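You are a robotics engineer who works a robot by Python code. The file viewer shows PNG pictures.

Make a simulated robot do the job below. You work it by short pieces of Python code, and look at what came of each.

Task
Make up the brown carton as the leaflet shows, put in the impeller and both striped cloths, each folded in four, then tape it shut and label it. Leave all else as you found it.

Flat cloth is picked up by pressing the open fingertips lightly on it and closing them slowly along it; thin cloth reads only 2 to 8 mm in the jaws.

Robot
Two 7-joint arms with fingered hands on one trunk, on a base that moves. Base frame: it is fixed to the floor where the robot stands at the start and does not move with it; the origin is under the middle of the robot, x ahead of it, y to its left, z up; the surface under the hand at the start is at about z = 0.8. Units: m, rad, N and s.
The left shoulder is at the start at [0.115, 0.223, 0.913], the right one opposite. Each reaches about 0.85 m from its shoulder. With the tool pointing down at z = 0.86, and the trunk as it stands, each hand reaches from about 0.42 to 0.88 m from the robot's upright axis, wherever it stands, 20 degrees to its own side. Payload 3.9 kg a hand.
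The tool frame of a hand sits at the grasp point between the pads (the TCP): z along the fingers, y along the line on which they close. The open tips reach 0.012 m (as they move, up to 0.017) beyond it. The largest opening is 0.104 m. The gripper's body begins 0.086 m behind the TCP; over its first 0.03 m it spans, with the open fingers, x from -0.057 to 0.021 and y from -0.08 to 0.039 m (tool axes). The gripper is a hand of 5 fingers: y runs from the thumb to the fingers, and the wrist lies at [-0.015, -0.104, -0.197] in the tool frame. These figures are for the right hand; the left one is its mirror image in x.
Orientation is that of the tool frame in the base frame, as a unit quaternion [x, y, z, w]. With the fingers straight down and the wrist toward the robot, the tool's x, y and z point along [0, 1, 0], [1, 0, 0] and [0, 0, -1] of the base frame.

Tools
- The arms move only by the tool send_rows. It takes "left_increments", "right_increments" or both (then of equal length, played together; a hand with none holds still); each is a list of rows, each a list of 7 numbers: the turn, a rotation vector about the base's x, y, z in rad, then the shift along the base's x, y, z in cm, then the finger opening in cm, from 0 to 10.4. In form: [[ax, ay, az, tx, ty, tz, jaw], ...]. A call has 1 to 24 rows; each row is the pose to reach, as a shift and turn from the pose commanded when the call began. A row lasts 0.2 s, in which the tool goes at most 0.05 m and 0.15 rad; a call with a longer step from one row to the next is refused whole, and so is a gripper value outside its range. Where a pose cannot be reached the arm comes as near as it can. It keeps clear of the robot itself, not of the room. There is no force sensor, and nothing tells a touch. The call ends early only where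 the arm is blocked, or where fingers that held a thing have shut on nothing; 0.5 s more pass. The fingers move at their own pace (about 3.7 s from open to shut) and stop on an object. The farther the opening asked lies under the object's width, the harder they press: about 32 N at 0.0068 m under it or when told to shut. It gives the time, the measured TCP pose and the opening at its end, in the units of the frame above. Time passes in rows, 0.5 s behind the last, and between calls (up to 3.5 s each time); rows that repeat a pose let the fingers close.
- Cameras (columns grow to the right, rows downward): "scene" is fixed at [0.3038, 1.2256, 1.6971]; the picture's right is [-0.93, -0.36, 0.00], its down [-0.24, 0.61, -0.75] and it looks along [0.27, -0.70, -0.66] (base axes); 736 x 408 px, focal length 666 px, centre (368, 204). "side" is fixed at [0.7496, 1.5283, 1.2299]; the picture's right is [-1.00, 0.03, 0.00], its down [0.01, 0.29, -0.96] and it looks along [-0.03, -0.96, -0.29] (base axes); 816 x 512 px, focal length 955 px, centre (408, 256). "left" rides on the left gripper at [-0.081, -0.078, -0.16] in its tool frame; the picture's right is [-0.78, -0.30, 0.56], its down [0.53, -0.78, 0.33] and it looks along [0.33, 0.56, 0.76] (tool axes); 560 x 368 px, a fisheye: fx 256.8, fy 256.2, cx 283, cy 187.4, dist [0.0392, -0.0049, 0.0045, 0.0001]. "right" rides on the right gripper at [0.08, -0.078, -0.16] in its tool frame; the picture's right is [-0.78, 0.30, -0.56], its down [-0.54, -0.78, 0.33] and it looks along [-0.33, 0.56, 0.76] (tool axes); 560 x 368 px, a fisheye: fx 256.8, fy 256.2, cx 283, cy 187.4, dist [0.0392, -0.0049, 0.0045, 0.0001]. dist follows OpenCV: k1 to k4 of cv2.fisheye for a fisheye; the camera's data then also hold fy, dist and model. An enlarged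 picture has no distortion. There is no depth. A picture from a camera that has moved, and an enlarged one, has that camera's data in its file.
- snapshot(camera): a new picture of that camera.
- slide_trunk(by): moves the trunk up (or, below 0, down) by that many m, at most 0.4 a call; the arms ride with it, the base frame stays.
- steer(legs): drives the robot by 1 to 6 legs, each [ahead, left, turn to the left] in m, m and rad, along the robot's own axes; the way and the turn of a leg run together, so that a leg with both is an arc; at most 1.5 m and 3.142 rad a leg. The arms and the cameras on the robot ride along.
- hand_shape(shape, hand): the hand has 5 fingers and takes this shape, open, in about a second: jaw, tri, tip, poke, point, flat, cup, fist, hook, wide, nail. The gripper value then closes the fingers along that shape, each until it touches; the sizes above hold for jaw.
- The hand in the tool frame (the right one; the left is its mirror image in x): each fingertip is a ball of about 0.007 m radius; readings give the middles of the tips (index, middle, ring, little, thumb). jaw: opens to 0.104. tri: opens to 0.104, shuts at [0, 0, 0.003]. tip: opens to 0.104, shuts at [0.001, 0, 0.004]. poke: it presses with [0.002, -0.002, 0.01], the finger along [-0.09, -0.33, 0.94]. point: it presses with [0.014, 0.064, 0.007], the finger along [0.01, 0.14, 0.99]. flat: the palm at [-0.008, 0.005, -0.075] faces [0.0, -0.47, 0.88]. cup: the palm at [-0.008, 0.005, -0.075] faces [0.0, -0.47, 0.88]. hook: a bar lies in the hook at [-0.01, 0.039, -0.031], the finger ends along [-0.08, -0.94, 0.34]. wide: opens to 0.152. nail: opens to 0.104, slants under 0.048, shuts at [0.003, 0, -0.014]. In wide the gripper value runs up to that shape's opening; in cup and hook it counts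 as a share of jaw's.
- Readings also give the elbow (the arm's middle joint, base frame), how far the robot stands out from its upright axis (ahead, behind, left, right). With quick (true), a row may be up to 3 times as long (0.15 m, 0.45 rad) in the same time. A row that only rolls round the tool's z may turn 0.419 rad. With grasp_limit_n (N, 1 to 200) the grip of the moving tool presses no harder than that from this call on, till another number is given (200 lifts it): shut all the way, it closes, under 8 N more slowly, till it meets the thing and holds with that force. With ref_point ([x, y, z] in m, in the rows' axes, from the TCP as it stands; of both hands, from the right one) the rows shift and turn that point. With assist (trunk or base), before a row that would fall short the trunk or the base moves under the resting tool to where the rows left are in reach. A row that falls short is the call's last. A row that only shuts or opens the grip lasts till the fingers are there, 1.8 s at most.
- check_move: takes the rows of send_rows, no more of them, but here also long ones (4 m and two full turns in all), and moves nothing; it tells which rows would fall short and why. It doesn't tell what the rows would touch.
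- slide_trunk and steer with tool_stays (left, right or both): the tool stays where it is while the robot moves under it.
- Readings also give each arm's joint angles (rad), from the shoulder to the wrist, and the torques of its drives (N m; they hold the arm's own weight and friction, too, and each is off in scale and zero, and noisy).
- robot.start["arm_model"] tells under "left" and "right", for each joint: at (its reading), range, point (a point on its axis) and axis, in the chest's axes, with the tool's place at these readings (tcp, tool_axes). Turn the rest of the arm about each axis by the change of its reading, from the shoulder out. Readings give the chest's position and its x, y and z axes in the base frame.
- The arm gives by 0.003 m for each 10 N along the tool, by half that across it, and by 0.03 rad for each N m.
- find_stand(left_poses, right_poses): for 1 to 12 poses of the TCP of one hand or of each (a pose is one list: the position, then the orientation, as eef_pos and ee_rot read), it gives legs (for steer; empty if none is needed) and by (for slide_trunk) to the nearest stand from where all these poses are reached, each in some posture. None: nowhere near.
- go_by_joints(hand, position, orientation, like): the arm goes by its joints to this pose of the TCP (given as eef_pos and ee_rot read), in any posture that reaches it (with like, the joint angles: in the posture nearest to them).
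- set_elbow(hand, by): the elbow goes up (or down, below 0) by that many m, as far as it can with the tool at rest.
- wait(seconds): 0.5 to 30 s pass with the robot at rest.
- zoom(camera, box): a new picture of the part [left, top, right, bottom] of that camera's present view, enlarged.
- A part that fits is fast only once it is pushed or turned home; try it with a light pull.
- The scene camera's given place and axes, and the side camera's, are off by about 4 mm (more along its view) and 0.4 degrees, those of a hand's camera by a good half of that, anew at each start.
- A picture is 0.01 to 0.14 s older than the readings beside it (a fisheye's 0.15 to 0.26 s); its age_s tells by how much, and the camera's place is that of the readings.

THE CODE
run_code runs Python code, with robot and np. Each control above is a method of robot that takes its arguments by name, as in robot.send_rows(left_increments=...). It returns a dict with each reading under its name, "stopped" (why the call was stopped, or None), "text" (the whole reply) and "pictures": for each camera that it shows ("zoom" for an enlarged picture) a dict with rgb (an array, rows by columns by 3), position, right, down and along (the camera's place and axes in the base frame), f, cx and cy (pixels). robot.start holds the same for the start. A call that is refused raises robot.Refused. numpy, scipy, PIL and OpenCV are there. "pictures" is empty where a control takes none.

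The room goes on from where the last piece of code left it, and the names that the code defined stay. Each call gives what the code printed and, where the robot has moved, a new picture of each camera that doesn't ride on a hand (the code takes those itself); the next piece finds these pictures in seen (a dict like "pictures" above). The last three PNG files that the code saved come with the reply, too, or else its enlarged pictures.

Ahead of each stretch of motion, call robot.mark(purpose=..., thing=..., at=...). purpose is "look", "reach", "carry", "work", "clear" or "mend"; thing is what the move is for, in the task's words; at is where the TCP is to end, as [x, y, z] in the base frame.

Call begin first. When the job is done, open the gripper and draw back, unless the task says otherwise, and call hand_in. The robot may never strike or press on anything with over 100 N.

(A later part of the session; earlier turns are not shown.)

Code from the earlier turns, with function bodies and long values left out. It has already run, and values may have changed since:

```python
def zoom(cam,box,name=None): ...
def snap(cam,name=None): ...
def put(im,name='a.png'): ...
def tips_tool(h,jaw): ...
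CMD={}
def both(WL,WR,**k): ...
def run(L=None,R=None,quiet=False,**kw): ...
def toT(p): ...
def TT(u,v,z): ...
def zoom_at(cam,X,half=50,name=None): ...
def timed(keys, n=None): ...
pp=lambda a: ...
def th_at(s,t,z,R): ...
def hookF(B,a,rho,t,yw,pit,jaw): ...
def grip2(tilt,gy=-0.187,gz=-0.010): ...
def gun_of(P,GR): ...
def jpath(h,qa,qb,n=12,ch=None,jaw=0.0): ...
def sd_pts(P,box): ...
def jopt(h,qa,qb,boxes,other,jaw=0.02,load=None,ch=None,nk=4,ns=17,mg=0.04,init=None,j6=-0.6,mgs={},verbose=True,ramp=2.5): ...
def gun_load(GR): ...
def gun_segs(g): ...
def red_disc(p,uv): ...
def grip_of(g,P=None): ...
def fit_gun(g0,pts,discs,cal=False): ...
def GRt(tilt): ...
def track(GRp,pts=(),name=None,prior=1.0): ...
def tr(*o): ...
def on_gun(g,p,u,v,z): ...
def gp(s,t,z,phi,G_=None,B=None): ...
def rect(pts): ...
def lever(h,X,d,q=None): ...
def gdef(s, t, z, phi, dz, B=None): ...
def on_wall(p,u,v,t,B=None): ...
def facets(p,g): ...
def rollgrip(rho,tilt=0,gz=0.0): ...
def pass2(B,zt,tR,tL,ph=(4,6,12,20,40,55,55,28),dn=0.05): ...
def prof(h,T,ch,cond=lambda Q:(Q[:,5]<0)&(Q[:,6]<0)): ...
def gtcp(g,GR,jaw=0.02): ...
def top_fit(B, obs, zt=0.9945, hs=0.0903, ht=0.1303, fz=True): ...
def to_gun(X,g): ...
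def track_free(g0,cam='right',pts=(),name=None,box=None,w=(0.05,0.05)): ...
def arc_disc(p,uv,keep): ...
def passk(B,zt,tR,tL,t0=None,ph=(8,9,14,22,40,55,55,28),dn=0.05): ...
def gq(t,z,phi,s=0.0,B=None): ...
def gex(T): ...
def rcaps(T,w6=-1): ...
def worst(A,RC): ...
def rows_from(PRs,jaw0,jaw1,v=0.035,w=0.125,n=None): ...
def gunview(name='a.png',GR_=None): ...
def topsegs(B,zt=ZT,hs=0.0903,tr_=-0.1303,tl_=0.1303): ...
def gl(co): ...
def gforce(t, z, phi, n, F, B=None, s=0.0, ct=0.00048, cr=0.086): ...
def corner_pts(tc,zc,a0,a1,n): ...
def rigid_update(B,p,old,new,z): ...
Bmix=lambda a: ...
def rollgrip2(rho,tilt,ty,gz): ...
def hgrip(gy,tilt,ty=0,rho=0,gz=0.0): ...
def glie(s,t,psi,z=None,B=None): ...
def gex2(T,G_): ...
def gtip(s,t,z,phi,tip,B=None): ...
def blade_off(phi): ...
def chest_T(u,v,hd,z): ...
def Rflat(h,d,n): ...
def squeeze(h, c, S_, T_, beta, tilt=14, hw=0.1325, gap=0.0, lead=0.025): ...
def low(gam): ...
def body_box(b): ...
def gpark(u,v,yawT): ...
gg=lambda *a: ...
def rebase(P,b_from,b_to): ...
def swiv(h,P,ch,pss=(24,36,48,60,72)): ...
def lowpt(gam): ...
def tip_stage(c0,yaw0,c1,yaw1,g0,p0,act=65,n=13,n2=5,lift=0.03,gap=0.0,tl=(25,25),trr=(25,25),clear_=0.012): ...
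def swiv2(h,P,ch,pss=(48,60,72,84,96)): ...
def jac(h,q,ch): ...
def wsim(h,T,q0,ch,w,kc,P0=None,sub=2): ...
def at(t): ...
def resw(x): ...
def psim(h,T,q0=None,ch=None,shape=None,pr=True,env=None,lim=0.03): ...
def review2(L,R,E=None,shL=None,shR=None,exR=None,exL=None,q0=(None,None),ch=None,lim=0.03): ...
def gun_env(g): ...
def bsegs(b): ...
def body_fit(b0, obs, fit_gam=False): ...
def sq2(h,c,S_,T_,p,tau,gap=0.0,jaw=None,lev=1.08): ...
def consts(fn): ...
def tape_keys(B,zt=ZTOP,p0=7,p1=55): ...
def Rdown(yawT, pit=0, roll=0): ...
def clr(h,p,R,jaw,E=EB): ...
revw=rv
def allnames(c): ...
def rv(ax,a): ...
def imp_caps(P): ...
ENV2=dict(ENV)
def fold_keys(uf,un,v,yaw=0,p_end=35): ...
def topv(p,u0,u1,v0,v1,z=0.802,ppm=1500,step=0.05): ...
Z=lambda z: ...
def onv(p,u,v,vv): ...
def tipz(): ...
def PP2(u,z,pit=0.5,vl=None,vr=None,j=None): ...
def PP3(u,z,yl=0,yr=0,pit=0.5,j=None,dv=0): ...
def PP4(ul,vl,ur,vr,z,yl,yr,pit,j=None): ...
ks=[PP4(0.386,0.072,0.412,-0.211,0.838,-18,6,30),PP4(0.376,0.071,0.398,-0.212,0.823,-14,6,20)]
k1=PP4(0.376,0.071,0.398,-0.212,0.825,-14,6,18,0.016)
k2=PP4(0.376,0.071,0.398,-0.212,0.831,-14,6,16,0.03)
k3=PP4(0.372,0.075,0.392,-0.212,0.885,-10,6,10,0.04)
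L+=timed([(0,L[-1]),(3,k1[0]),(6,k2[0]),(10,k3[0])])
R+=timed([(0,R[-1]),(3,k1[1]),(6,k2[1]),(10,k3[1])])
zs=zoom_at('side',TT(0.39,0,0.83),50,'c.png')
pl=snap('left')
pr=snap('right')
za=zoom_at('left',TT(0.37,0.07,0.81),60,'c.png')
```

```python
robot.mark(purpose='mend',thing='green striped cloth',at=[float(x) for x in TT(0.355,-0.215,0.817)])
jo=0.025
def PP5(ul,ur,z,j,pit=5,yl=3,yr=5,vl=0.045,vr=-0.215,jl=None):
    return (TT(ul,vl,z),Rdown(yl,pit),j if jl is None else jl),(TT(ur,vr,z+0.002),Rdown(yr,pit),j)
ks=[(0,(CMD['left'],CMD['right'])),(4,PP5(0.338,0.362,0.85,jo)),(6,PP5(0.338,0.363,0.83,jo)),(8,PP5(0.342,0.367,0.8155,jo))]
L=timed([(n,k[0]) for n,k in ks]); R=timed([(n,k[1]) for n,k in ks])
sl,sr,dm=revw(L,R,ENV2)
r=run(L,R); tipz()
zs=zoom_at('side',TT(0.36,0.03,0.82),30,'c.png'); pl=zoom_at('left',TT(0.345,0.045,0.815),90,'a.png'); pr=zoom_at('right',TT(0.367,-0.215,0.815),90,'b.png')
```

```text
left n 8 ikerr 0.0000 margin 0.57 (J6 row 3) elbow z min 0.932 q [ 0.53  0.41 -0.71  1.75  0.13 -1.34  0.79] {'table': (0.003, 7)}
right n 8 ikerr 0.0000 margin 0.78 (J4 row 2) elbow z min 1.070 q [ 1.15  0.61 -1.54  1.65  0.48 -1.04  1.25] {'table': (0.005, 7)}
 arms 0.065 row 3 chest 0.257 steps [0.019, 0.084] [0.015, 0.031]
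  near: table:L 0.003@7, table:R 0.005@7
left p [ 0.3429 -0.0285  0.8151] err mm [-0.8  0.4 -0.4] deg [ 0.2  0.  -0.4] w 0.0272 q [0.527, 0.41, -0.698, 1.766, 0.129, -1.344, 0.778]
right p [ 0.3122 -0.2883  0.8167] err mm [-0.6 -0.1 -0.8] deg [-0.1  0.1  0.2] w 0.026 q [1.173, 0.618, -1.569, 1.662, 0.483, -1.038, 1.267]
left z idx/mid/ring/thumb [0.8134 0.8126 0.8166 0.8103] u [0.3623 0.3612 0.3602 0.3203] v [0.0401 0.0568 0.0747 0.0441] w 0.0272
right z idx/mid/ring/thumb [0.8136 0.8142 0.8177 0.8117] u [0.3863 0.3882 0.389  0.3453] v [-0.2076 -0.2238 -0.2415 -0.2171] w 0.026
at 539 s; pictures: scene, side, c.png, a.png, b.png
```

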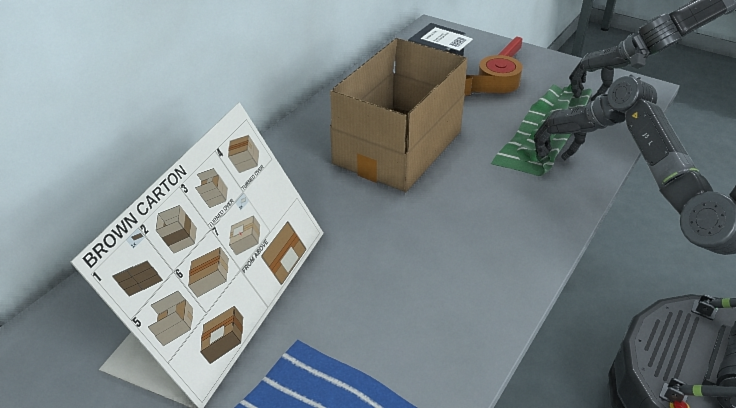

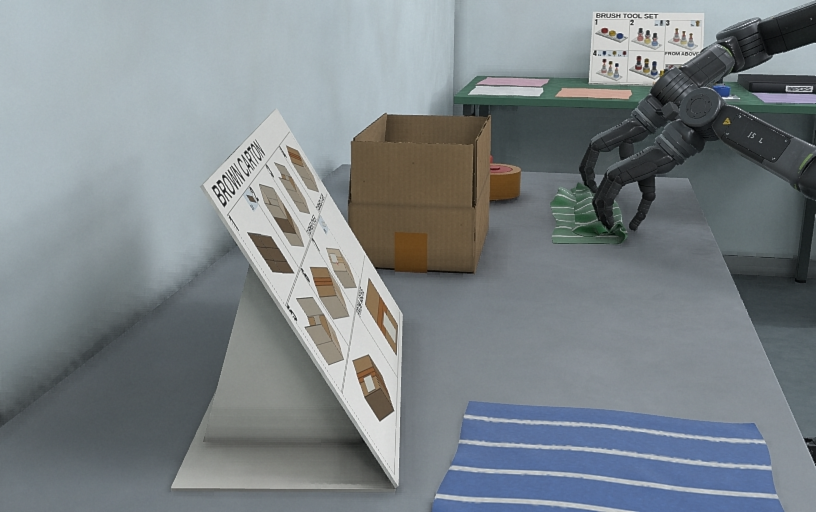

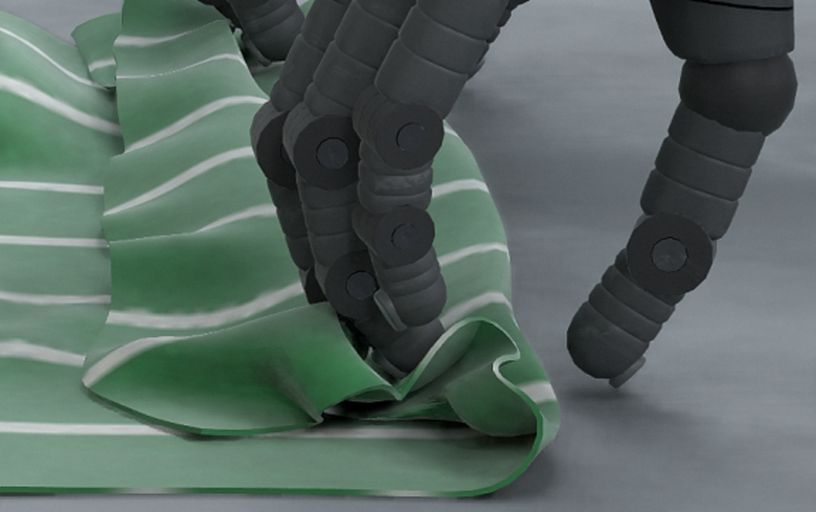

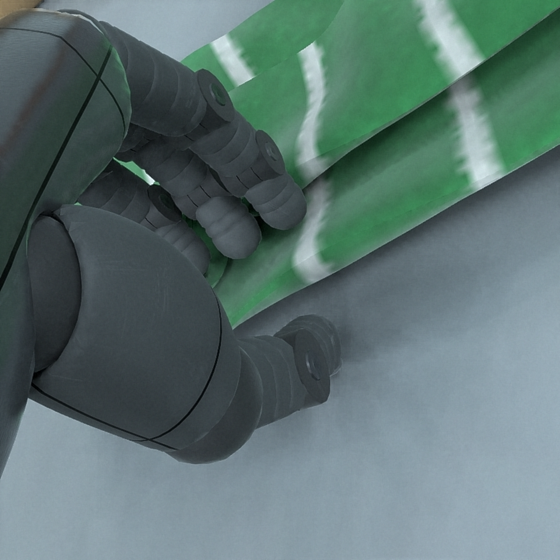

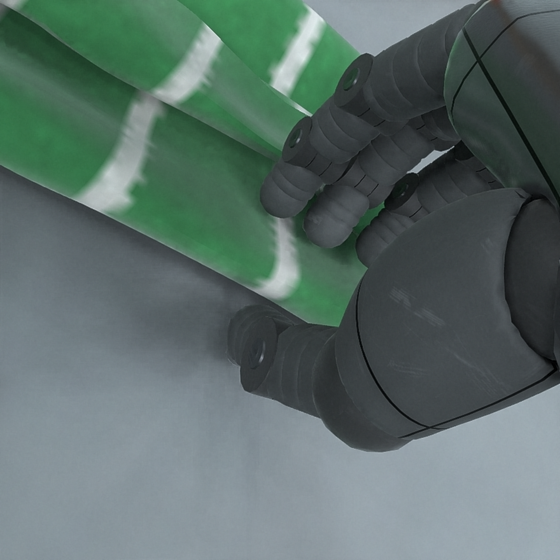

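```python
ks=[PP5(0.342-0.002*i,0.367-0.002*i,0.8152,j,pit=4) for i,j in zip((1,2,3),(0.021,0.017,0.013))]+[PP5(0.3335,0.3585,0.8148,0.003,pit=4)]*2
r=run([k[0] for k in ks],[k[1] for k in ks]); tipz()
zs=zoom_at('side',TT(0.36,0.03,0.82),30,'c.png'); pl=zoom_at('left',TT(0.345,0.045,0.815),90,'a.png'); pr=zoom_at('right',TT(0.367,-0.215,0.815),90,'b.png')
```

```text
left p [ 0.3348 -0.027   0.8141] err mm [-0.6  0.1 -0.7] deg [-0.1 -0.3 -0.1] w 0.0056 q [0.511, 0.415, -0.695, 1.791, 0.134, -1.361, 0.785]
right p [ 0.3039 -0.2871  0.8159] err mm [-0.6 -0.7 -0.9] deg [-0.1  0.2 -0. ] w 0.0064 q [1.171, 0.627, -1.569, 1.682, 0.501, -1.058, 1.264]
left z idx/mid/ring/thumb [0.8102 0.8108 0.814  0.8103] u [0.3416 0.3412 0.3394 0.3221] v [0.0396 0.0563 0.0734 0.0441] w 0.0056
right z idx/mid/ring/thumb [0.8137 0.8137 0.8155 0.814 ] u [0.3657 0.3682 0.3671 0.3509] v [-0.2098 -0.226  -0.2432 -0.2153] w 0.0064
at 542 s; pictures: scene, side, c.png, a.png, b.png
```

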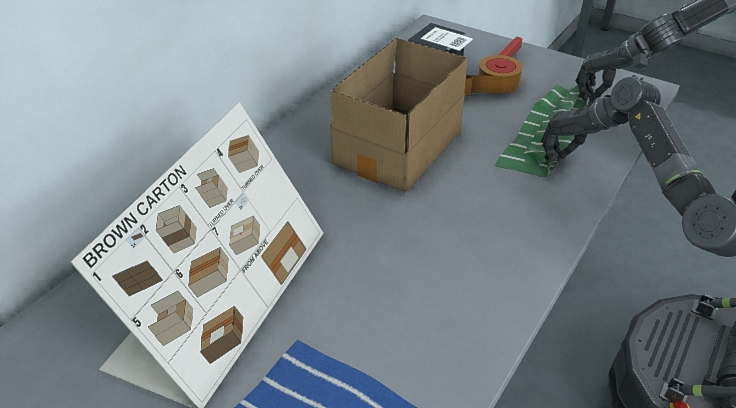

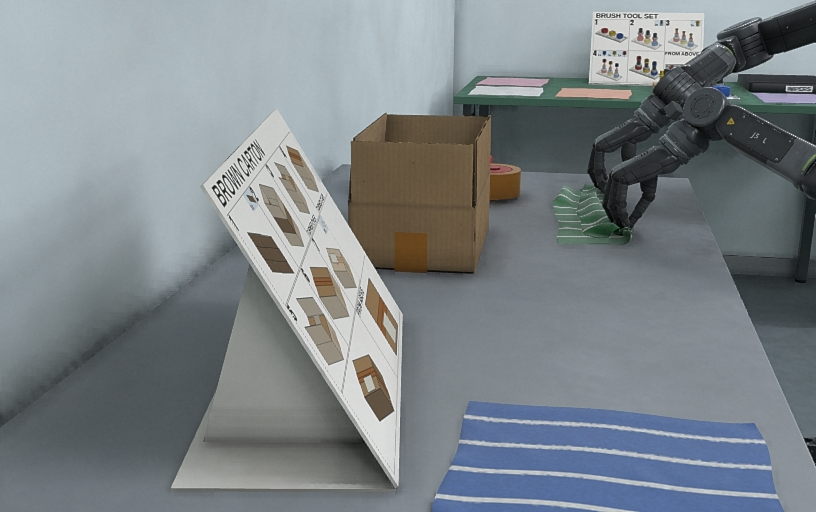

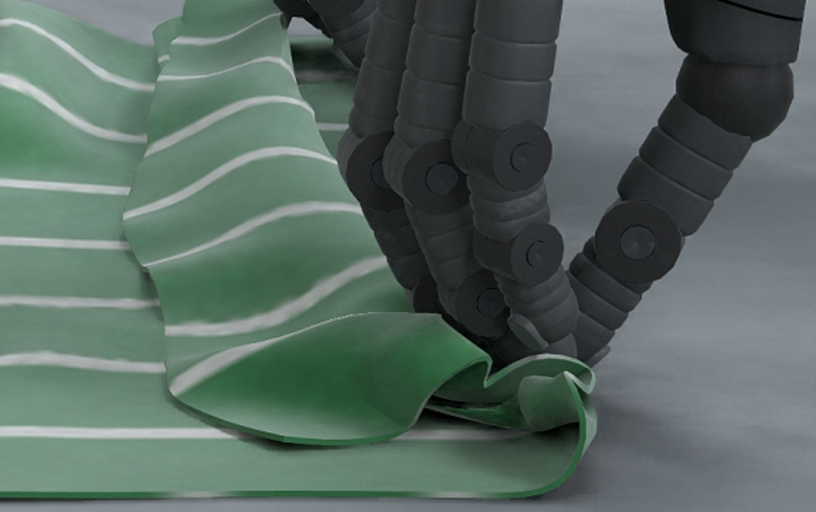

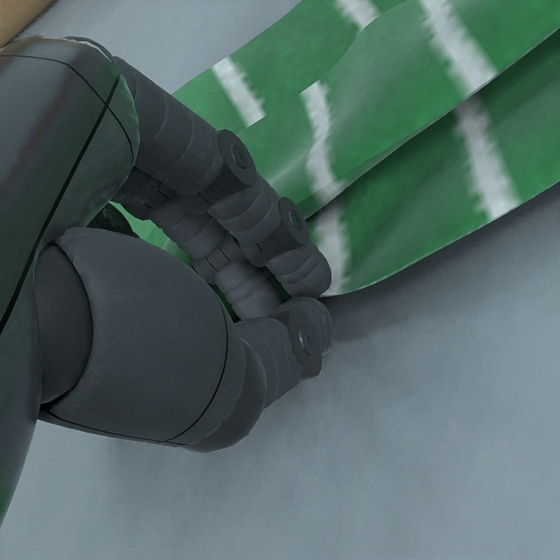

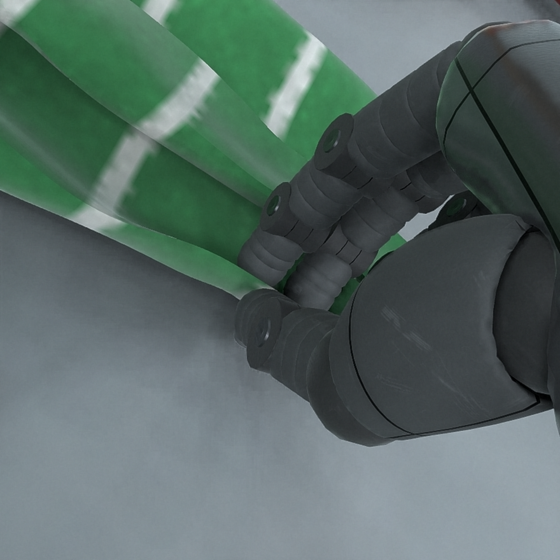

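```python
ks=[PP5(0.3335,0.3585,z,0.003,pit=4) for z in (0.82,0.832,0.845)]
r=run([k[0] for k in ks],[k[1] for k in ks]); tipz()
zs=zoom_at('side',TT(0.36,0.03,0.83),45,'c.png'); pl=zoom_at('left',TT(0.345,0.045,0.825),110,'a.png'); pr=zoom_at('right',TT(0.367,-0.215,0.825),110,'b.png')
```

```text
left p [ 0.335 -0.027  0.844] err mm [-0.4  0.1 -1. ] deg [-0.2 -0.2 -0.1] w 0.0052 q [0.559, 0.426, -0.689, 1.841, 0.175, -1.44, 0.784]
right p [ 0.3036 -0.2865  0.8456] err mm [-0.9 -0.1 -1.4] deg [-0.1  0.4 -0. ] w 0.0016 q [1.213, 0.642, -1.543, 1.733, 0.555, -1.11, 1.239]
left z idx/mid/ring/thumb [0.8401 0.8407 0.8448 0.8415] u [0.3418 0.3414 0.3404 0.3233] v [0.0396 0.0563 0.0727 0.0439] w 0.0052
right z idx/mid/ring/thumb [0.842  0.8423 0.8457 0.8419] u [0.3654 0.3643 0.3626 0.3495] v [-0.2084 -0.2257 -0.2437 -0.2162] w 0.0016
at 543 s; pictures: scene, side, c.png, a.png, b.png
```

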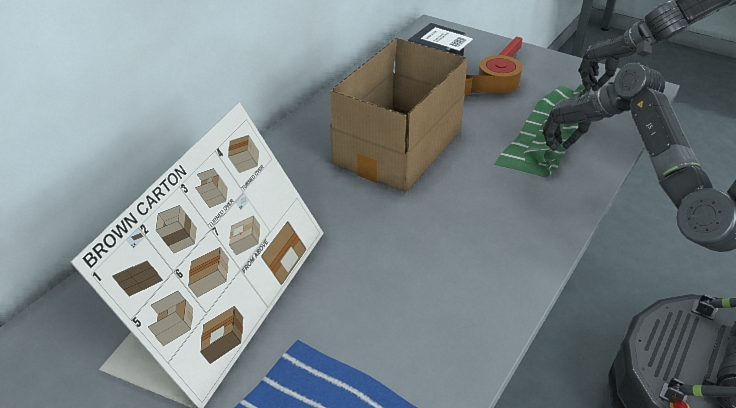

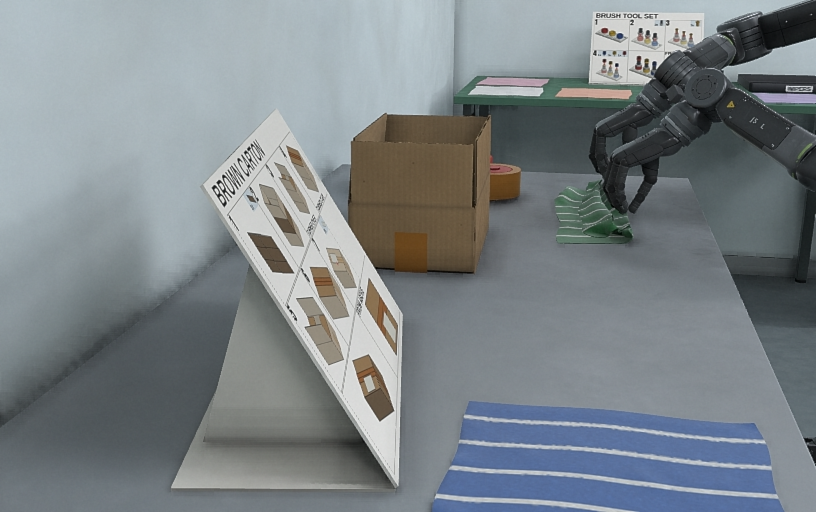

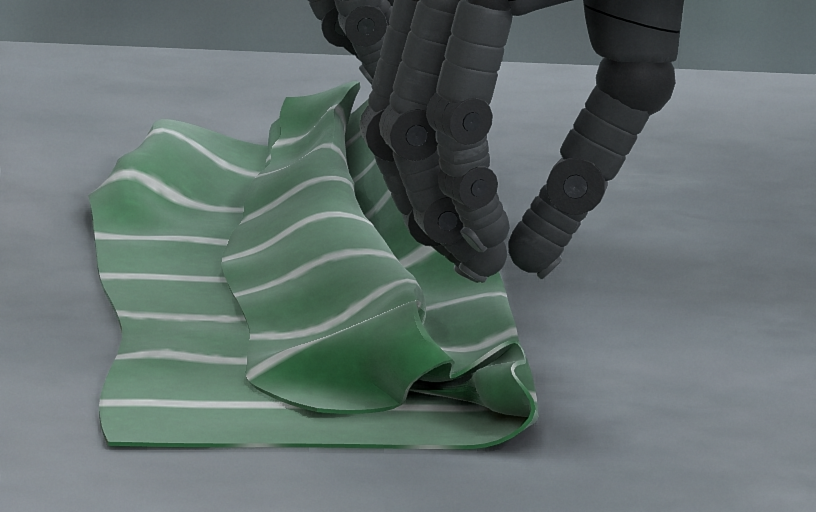

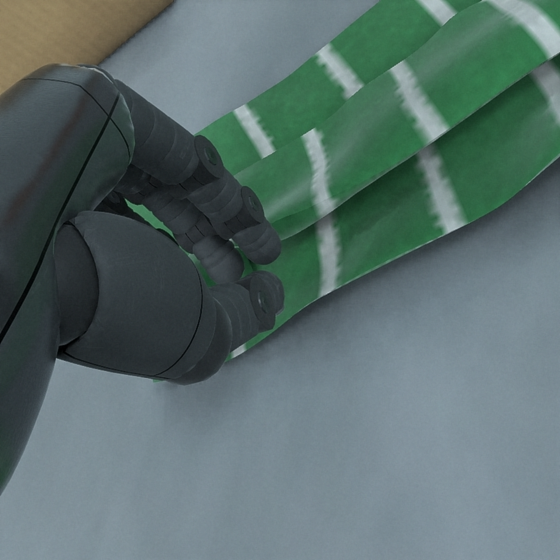

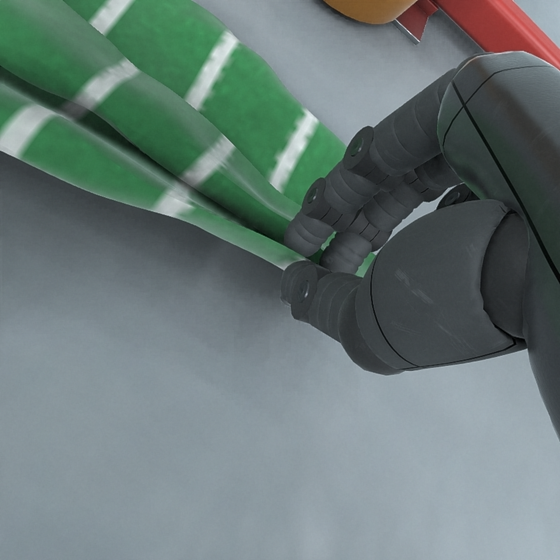

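```python
pl=snap('left'); put(topv(pl,0.28,0.46,-0.10,0.15,z=0.81,ppm=3000,step=0.02),'a.png'); z3=zoom_at('scene',TT(0.36,0.05,0.815),26,'b.png')
for nm,(x,y,vv) in dict(nose=(537,405,0.115),nose2=(516,337,0.03),top2=(505,332,0.03),val2=(443,350,0.03),Zn2=(418,290,0.03),Zn1=(420,305,0.07),fin=(515,345,0.08)).items(): print(nm,np.round(onv(zs,x,y,vv),3))
```

```text
nose [0.325 0.115 0.81 ]
nose2 [0.328 0.03  0.807]
top2 [0.331 0.03  0.809]
val2 [0.349 0.03  0.802]
Zn2 [0.357 0.03  0.821]
Zn1 [0.358 0.07  0.826]
fin [0.33  0.08  0.818]
at 543 s; pictures: a.png, b.png
```

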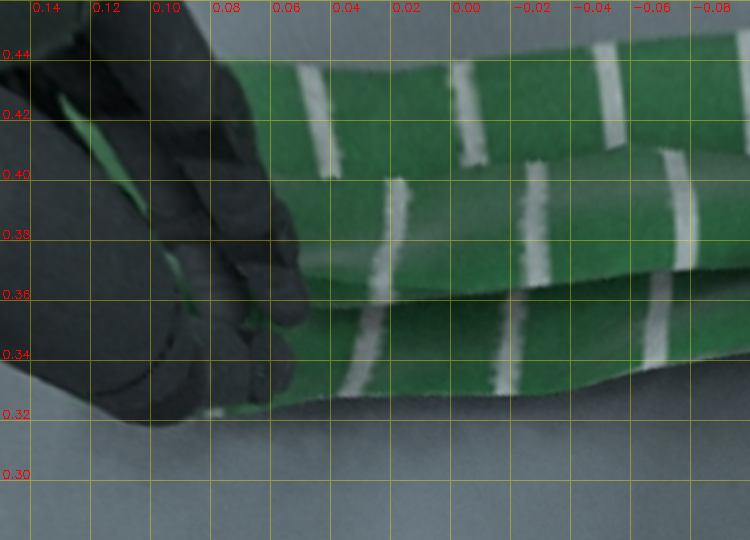

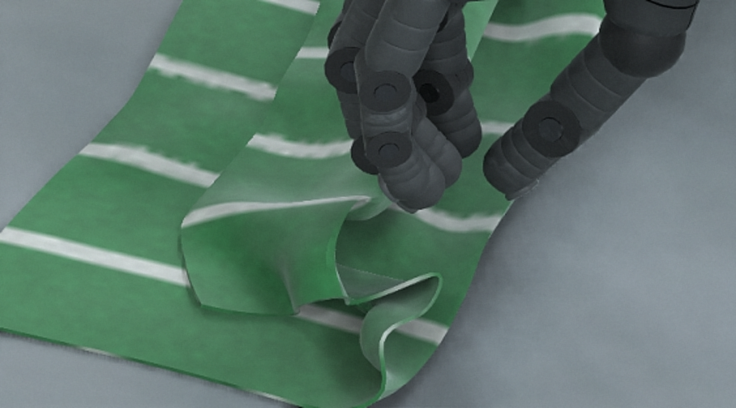

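```python
def PLf(uf,zf,j,pit=3,v=0.045,yw=3):
    R_=Rdown(yw,pit); t=tips_tool('left',j); m=(t[0]+t[1])/2; m[0]=0
    return (TT(uf,v,zf)-R_@m,R_,j)
L=timed([(0,CMD['left']),(5,PLf(0.347,0.836,0.034)),(7,PLf(0.349,0.820,0.038)),(8,PLf(0.356,0.814,0.038)),(10,PLf(0.365,0.8115,0.038))])
r=run(L,None); tipz()
zs=zoom_at('side',TT(0.36,0.03,0.82),30,'a.png')
L=[PLf(0.365,0.8115,j,pit=p) for j,p in zip((0.033,0.028,0.023,0.018,0.013),(3.2,3.5,4,4.5,5))]
r=run(L,None); tipz()
zs=zoom_at('side',TT(0.36,0.03,0.82),30,'c.png'); pl=zoom_at('left',TT(0.355,0.045,0.815),90,'b.png')
```

```text
left p [ 0.3398 -0.0292  0.8138] err mm [-0.8  0.4 -0.2] deg [-0.2 -0.1 -0. ] w 0.0388 q [0.538, 0.408, -0.7, 1.758, 0.161, -1.367, 0.778]
right p [ 0.3036 -0.2864  0.8458] err mm [-0.9  0.  -1.2] deg [-0.1  0.2 -0. ] w 0.0016 q [1.213, 0.642, -1.543, 1.733, 0.555, -1.11, 1.237]
left z idx/mid/ring/thumb [0.8112 0.8109 0.8148 0.8106] u [0.3649 0.3638 0.3616 0.3127] v [0.0395 0.0569 0.0727 0.0422] w 0.0388
right z idx/mid/ring/thumb [0.8422 0.8425 0.8455 0.842 ] u [0.3654 0.3643 0.3601 0.3495] v [-0.2083 -0.2256 -0.2429 -0.2161] w 0.0016
left p [ 0.3519 -0.031   0.8137] err mm [-0.8  0.6 -0.6] deg [ 0.   0.  -0.1] w 0.0176 q [0.546, 0.401, -0.702, 1.728, 0.134, -1.325, 0.778]
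right p [ 0.3037 -0.2866  0.8457] err mm [-0.8 -0.2 -1.3] deg [-0.1  0.2 -0. ] w 0.0016 q [1.213, 0.644, -1.543, 1.733, 0.555, -1.11, 1.237]
left z idx/mid/ring/thumb [0.8114 0.8109 0.8151 0.81  ] u [0.3652 0.3646 0.365  0.3342] v [0.0397 0.0564 0.073  0.044 ] w 0.0176
right z idx/mid/ring/thumb [0.8421 0.8424 0.8454 0.8419] u [0.3656 0.3645 0.3602 0.3497] v [-0.2084 -0.2258 -0.2431 -0.2162] w 0.0016
at 547 s; pictures: scene, side, a.png, c.png, b.png
```

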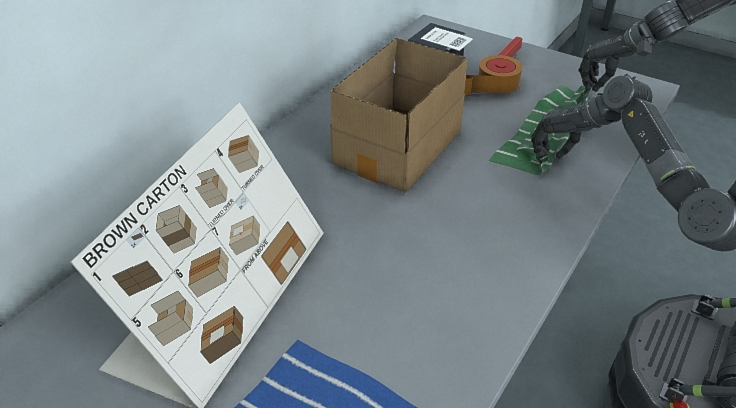

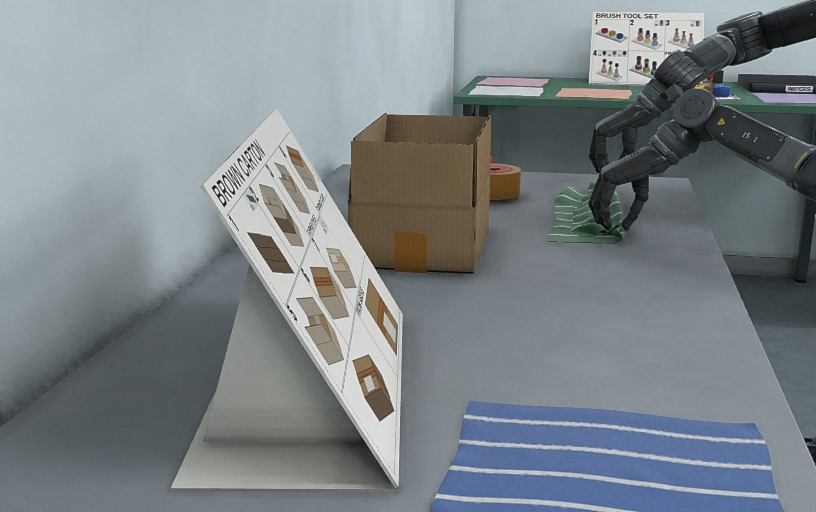

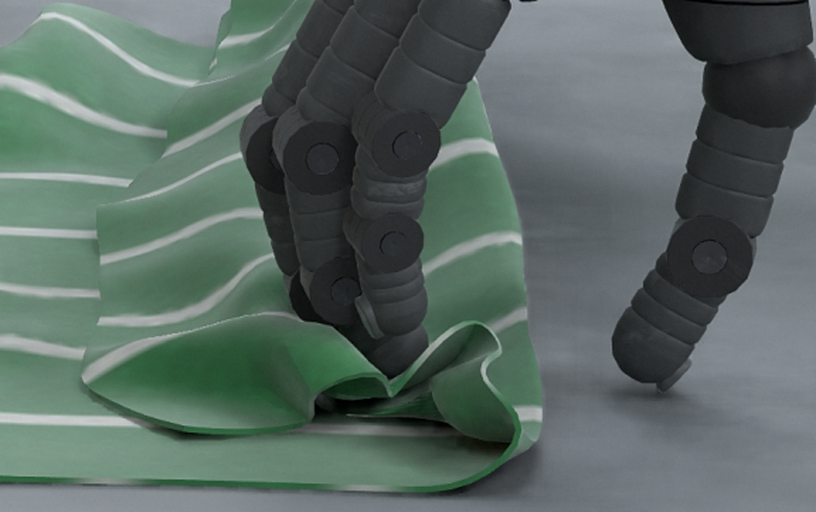

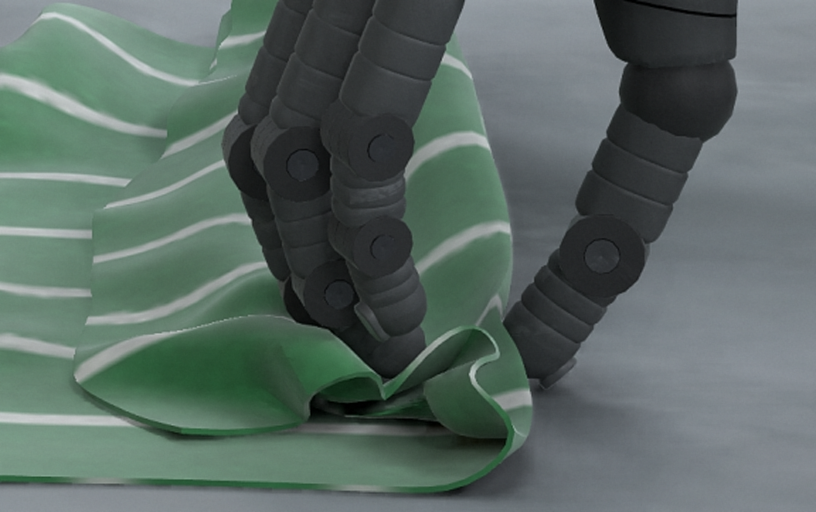

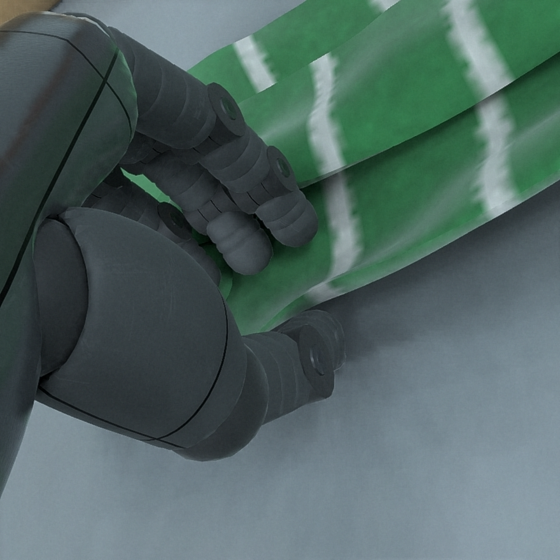

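```python
L=[PLf(0.365,0.8115,j,pit=p) for j,p in zip((0.009,0.001,0.001),(5,5,5))]
L[0]=(L[0][0],L[0][1],0.013); L[1]=(L[1][0]*0.5+L[0][0]*0.5,L[1][1],0.001)
r=run(L,None); tipz()
zs=zoom_at('side',TT(0.36,0.03,0.82),30,'a.png')
L=[PLf(0.36,z,0.001,pit=5) for z in (0.817,0.829,0.842)]
r=run(L,None); tipz()
zs=zoom_at('side',TT(0.36,0.03,0.83),45,'c.png'); pl=zoom_at('left',TT(0.355,0.045,0.835),110,'b.png')
```

```text
left p [ 0.3575 -0.0318  0.8144] err mm [-1.   0.7 -0.4] deg [ 0.   0.  -0.1] w 0.0076 q [0.559, 0.394, -0.7, 1.707, 0.141, -1.318, 0.771]
right p [ 0.3037 -0.2865  0.8458] err mm [-0.8 -0.1 -1.2] deg [-0.1  0.2 -0. ] w 0.0016 q [1.213, 0.642, -1.543, 1.733, 0.555, -1.11, 1.237]
left z idx/mid/ring/thumb [0.8119 0.8122 0.8145 0.8126] u [0.3646 0.3626 0.3606 0.3499] v [0.0395 0.0566 0.0731 0.0428] w 0.0076
right z idx/mid/ring/thumb [0.8422 0.8425 0.8455 0.842 ] u [0.3655 0.3644 0.3602 0.3496] v [-0.2083 -0.2257 -0.243  -0.2161] w 0.0016
left p [ 0.353  -0.0313  0.8448] err mm [-0.6  0.2 -0.5] deg [ 0.   0.  -0.2] w 0.0052 q [0.585, 0.401, -0.681, 1.778, 0.169, -1.407, 0.757]
right p [ 0.3037 -0.2866  0.8458] err mm [-0.8 -0.2 -1.2] deg [-0.1  0.2 -0. ] w 0.0016 q [1.213, 0.644, -1.543, 1.733, 0.555, -1.11, 1.239]
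left z idx/mid/ring/thumb [0.841  0.843  0.8454 0.843 ] u [0.3602 0.3572 0.3532 0.3454] v [0.0378 0.056  0.0726 0.0423] w 0.0052
right z idx/mid/ring/thumb [0.8422 0.8425 0.8455 0.842 ] u [0.3656 0.3645 0.3602 0.3497] v [-0.2084 -0.2258 -0.2431 -0.2162] w 0.0016
at 549 s; pictures: scene, side, a.png, c.png, b.png
```

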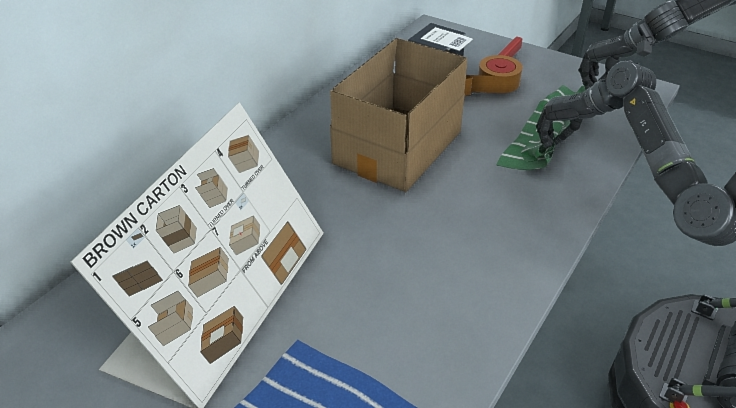

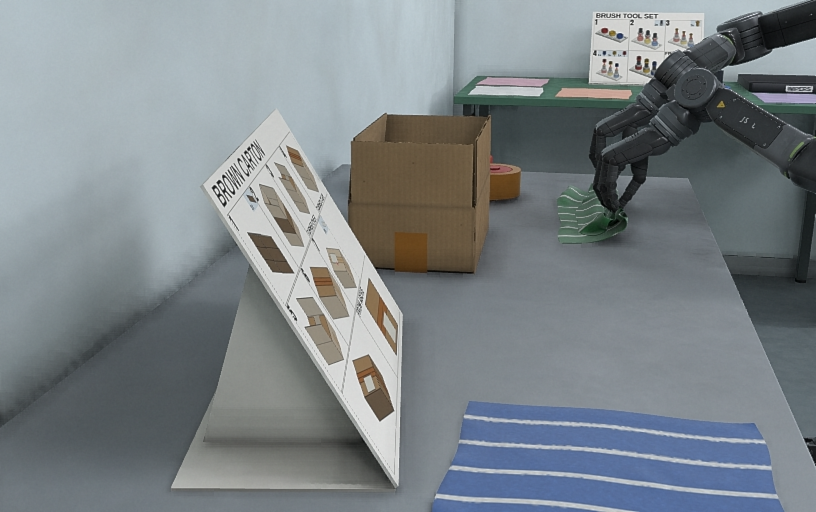

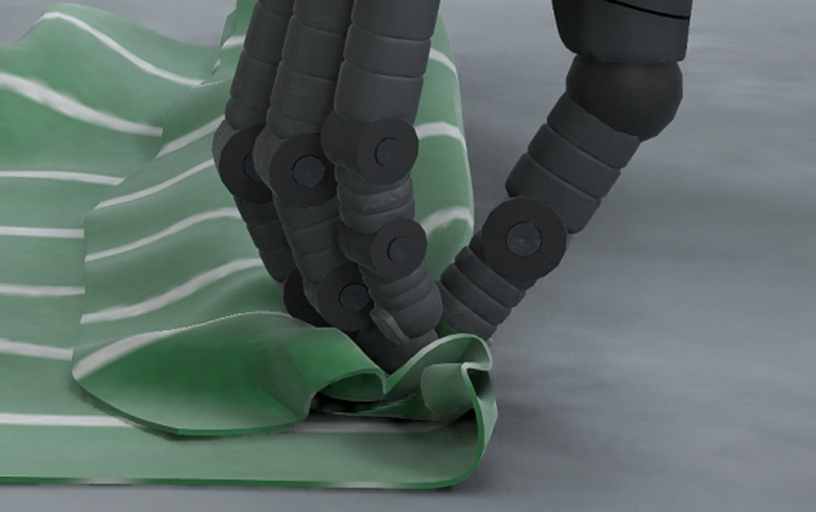

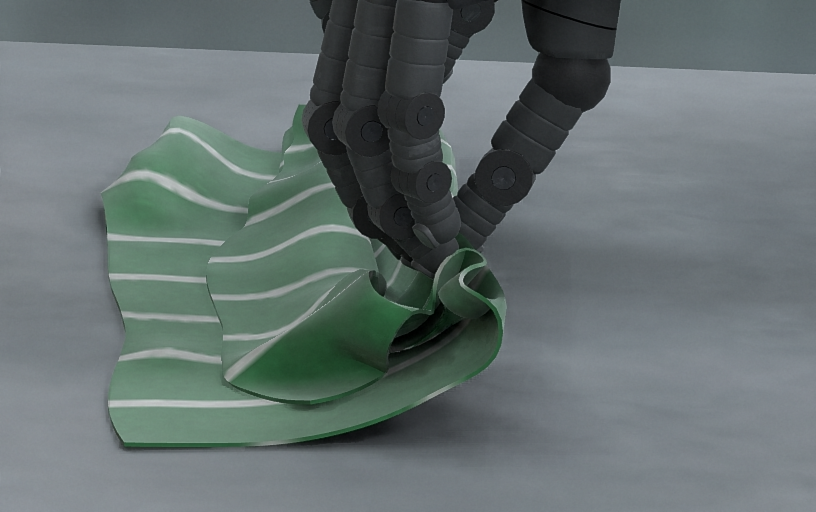

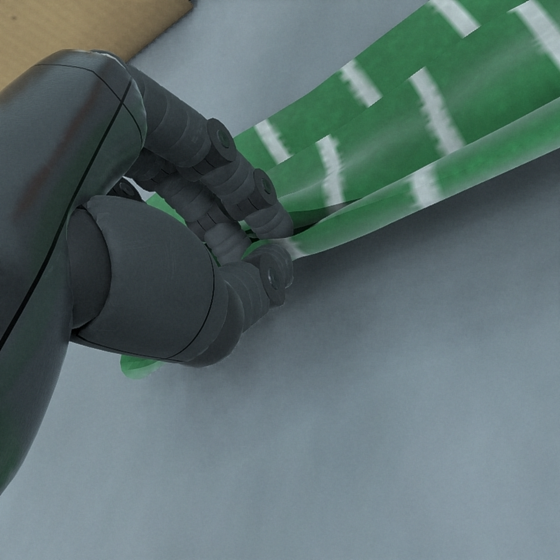

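```python
robot.mark(purpose='work',thing='green striped cloth',at=[float(x) for x in TT(0.42,-0.217,0.99)])
def PP6(u,z,pit=3,yl=0,yr=0,vl=0.045,vr=-0.218,du=0,jl=0.001,jr=0.003):
    return (TT(u,vl,z),Rdown(yl,pit),jl),(TT(u+du,vr,z),Rdown(yr,pit),jr)
ks=[PP6(0.38,0.92,du=0.003),PP6(0.43,0.99)]
L,R=both([k[0] for k in ks],[k[1] for k in ks],n=10)
r=run(L,R); tipz()
zs=zoom_at('side',TT(0.43,0,0.91),75,'c.png'); zg=zoom('scene',[440,10,680,170],'a.png'); pl=snap('left'); pr=snap('right'); put(np.hstack([pl['rgb'],pr['rgb']]),'b.png')
```

```text
left p [ 0.4297 -0.0472  0.989 ] err mm [-0.   0.4 -1. ] deg [ 0.2  0.  -0.1] w 0.0052 q [0.993, 0.304, -0.607, 1.536, 0.4, -1.59, 0.559]
right p [ 0.373  -0.3046  0.9887] err mm [-0.7 -0.  -1.3] deg [ 0.   0.2 -0.2] w 0.0016 q [1.468, 0.543, -1.405, 1.529, 0.866, -1.279, 1.038]
left z idx/mid/ring/thumb [0.9849 0.987  0.9895 0.9874] u [0.438  0.436  0.4329 0.4236] v [0.0382 0.0565 0.0733 0.0434] w 0.0052
right z idx/mid/ring/thumb [0.985  0.9853 0.9883 0.9851] u [0.4376 0.435  0.4292 0.4211] v [-0.212  -0.2292 -0.246  -0.2183] w 0.0016
at 553 s; pictures: scene, side, c.png, a.png, b.png
```

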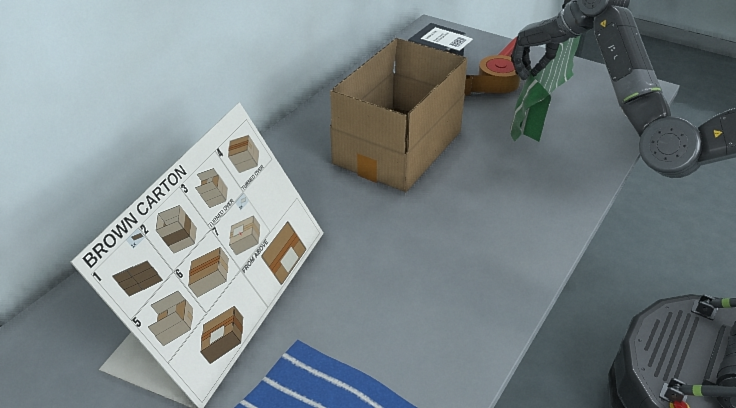

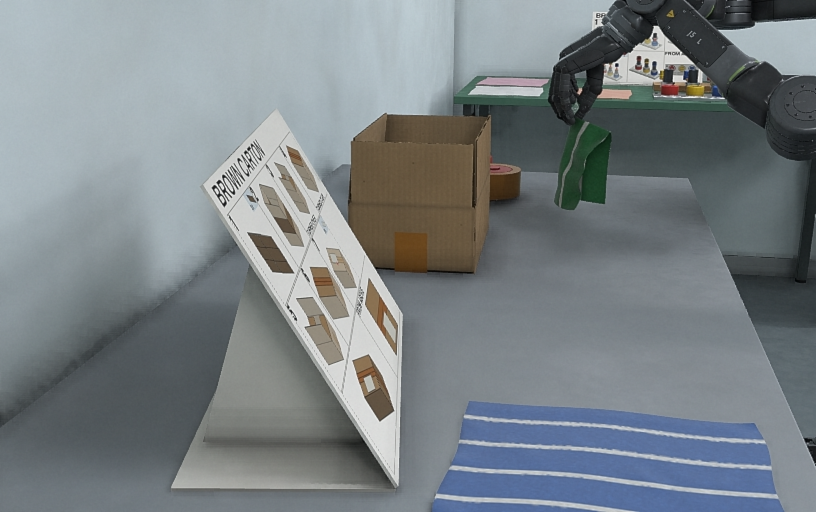

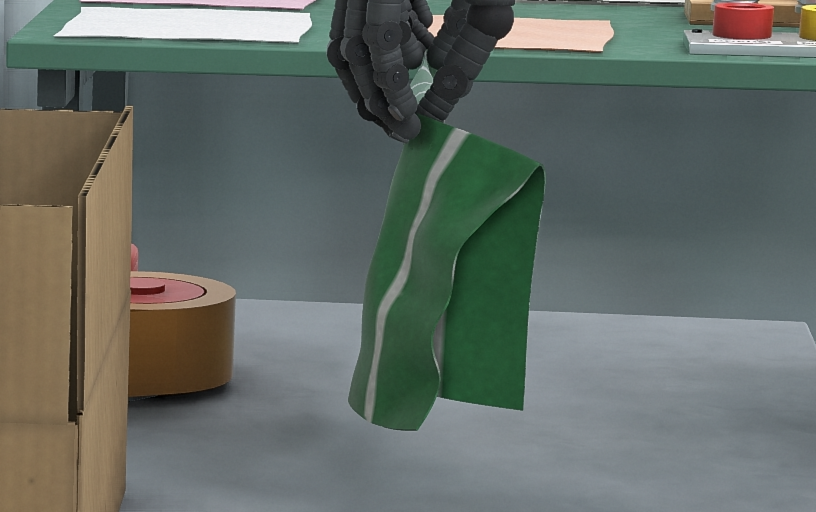

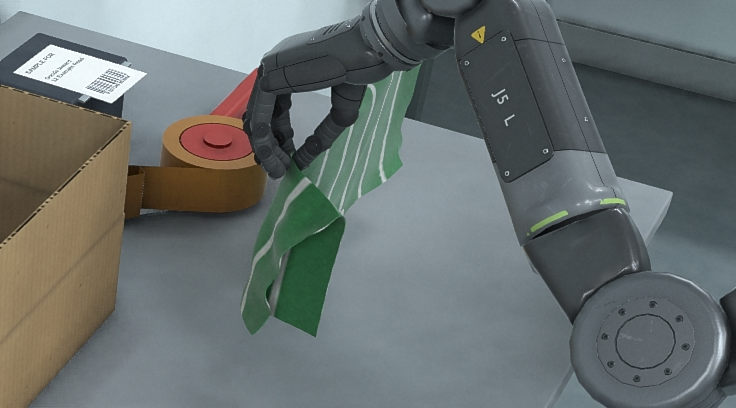

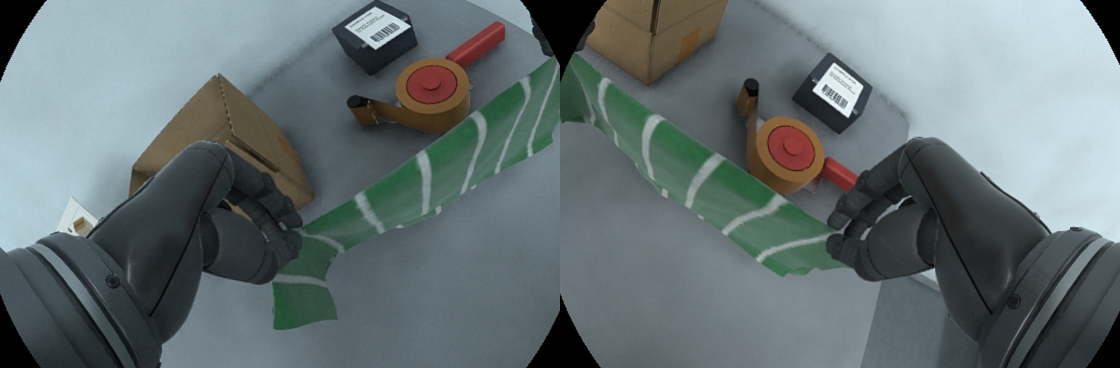

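```python
ks=[PP6(0.455,0.975,3,-20),PP6(0.445,0.952,4,-30),PP6(0.41,0.927,8,-30),PP6(0.36,0.885,16,-25),PP6(0.31,0.845,28,-15),PP6(0.285,0.824,35,-8)]
L,R=both([k[0] for k in ks],[k[1] for k in ks],n=20)
sl,sr,dm=revw(L,R,ENV2)
r=run(L,R); tipz()
zs=zoom_at('side',TT(0.36,0,0.83),55,'c.png'); zg=zoom('scene',[460,60,700,200],'a.png'); pl=snap('left'); pr=snap('right'); put(np.hstack([pl['rgb'],pr['rgb']]),'b.png')
```

```text
left n 20 ikerr 0.0000 margin 0.45 (J6 row 0) elbow z min 0.874 q [-0.09  0.27 -0.34  2.02 -0.27 -0.62  0.49] {'table': (0.009, 19)}
right n 20 ikerr 0.0000 margin 0.50 (J4 row 16) elbow z min 1.008 q [ 0.83  0.71 -1.63  2.01 -0.51 -1.35  1.74] {'table': (0.008, 19)}
 arms 0.066 row 0 chest 0.147 steps [0.024, 0.076] [0.016, 0.049]
  near: table:L 0.009@19, table:R 0.008@19
left p [ 0.2885 -0.0164  0.8238] err mm [ 0.5  0.3 -0.2] deg [ 0.2 -0.2 -0.2] w 0.0052 q [-0.098, 0.251, -0.323, 2.019, -0.244, -0.611, 0.45]
right p [ 0.2321 -0.274   0.8232] err mm [ 0.1 -0.3 -0.8] deg [0.  0.2 0.1] w 0.0044 q [0.899, 0.709, -1.712, 2.004, -0.482, -1.37, 1.796]
left z idx/mid/ring/thumb [0.8255 0.8254 0.8259 0.8198] u [0.2928 0.2931 0.2916 0.2819] v [0.0381 0.0555 0.0727 0.0454] w 0.0052
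right z idx/mid/ring/thumb [0.8245 0.8247 0.8284 0.8149] u [0.2941 0.2952 0.2925 0.2795] v [-0.2121 -0.2291 -0.2466 -0.2184] w 0.0044
at 558 s; pictures: scene, side, c.png, a.png, b.png
```

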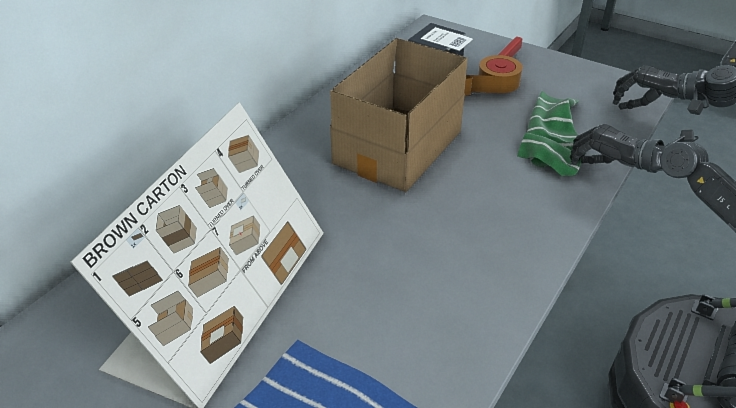

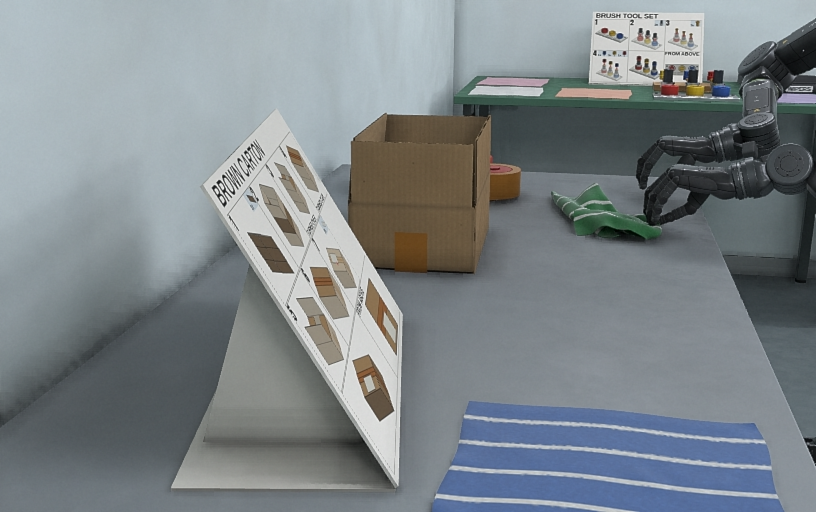

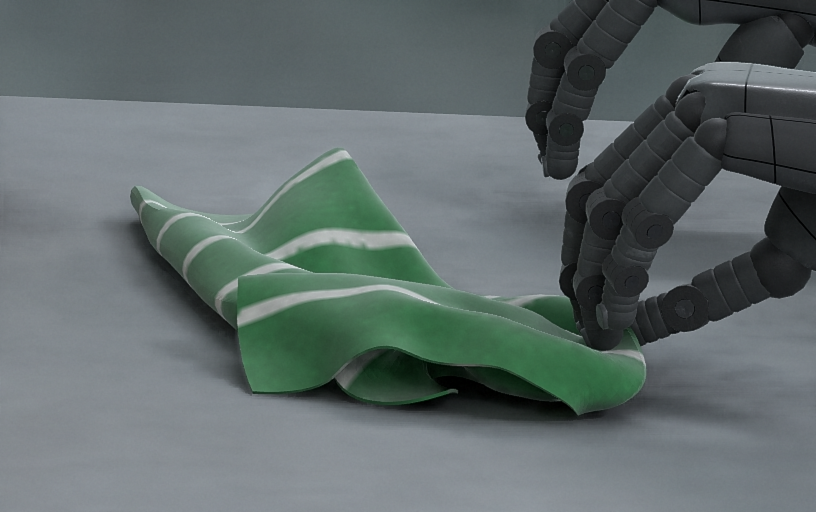

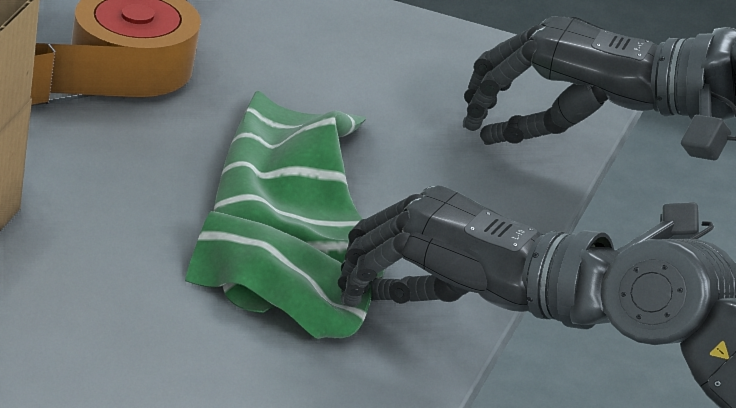

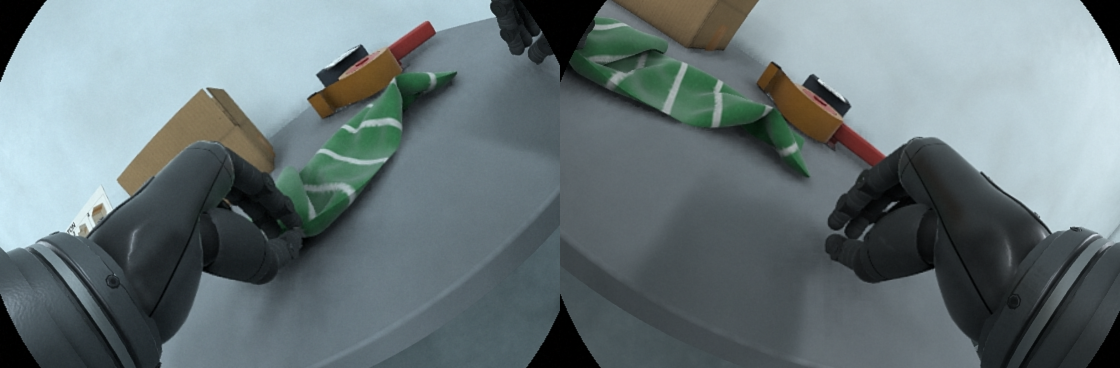

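```python
zg=zoom('scene',[500,80,620,185],'a.png'); za=zoom_at('right',TT(0.42,-0.11,0.815),85,'b.png'); zb=zoom_at('left',TT(0.41,-0.11,0.815),75,'c.png')
```

```text
at 558 s; pictures: a.png, b.png, c.png
```

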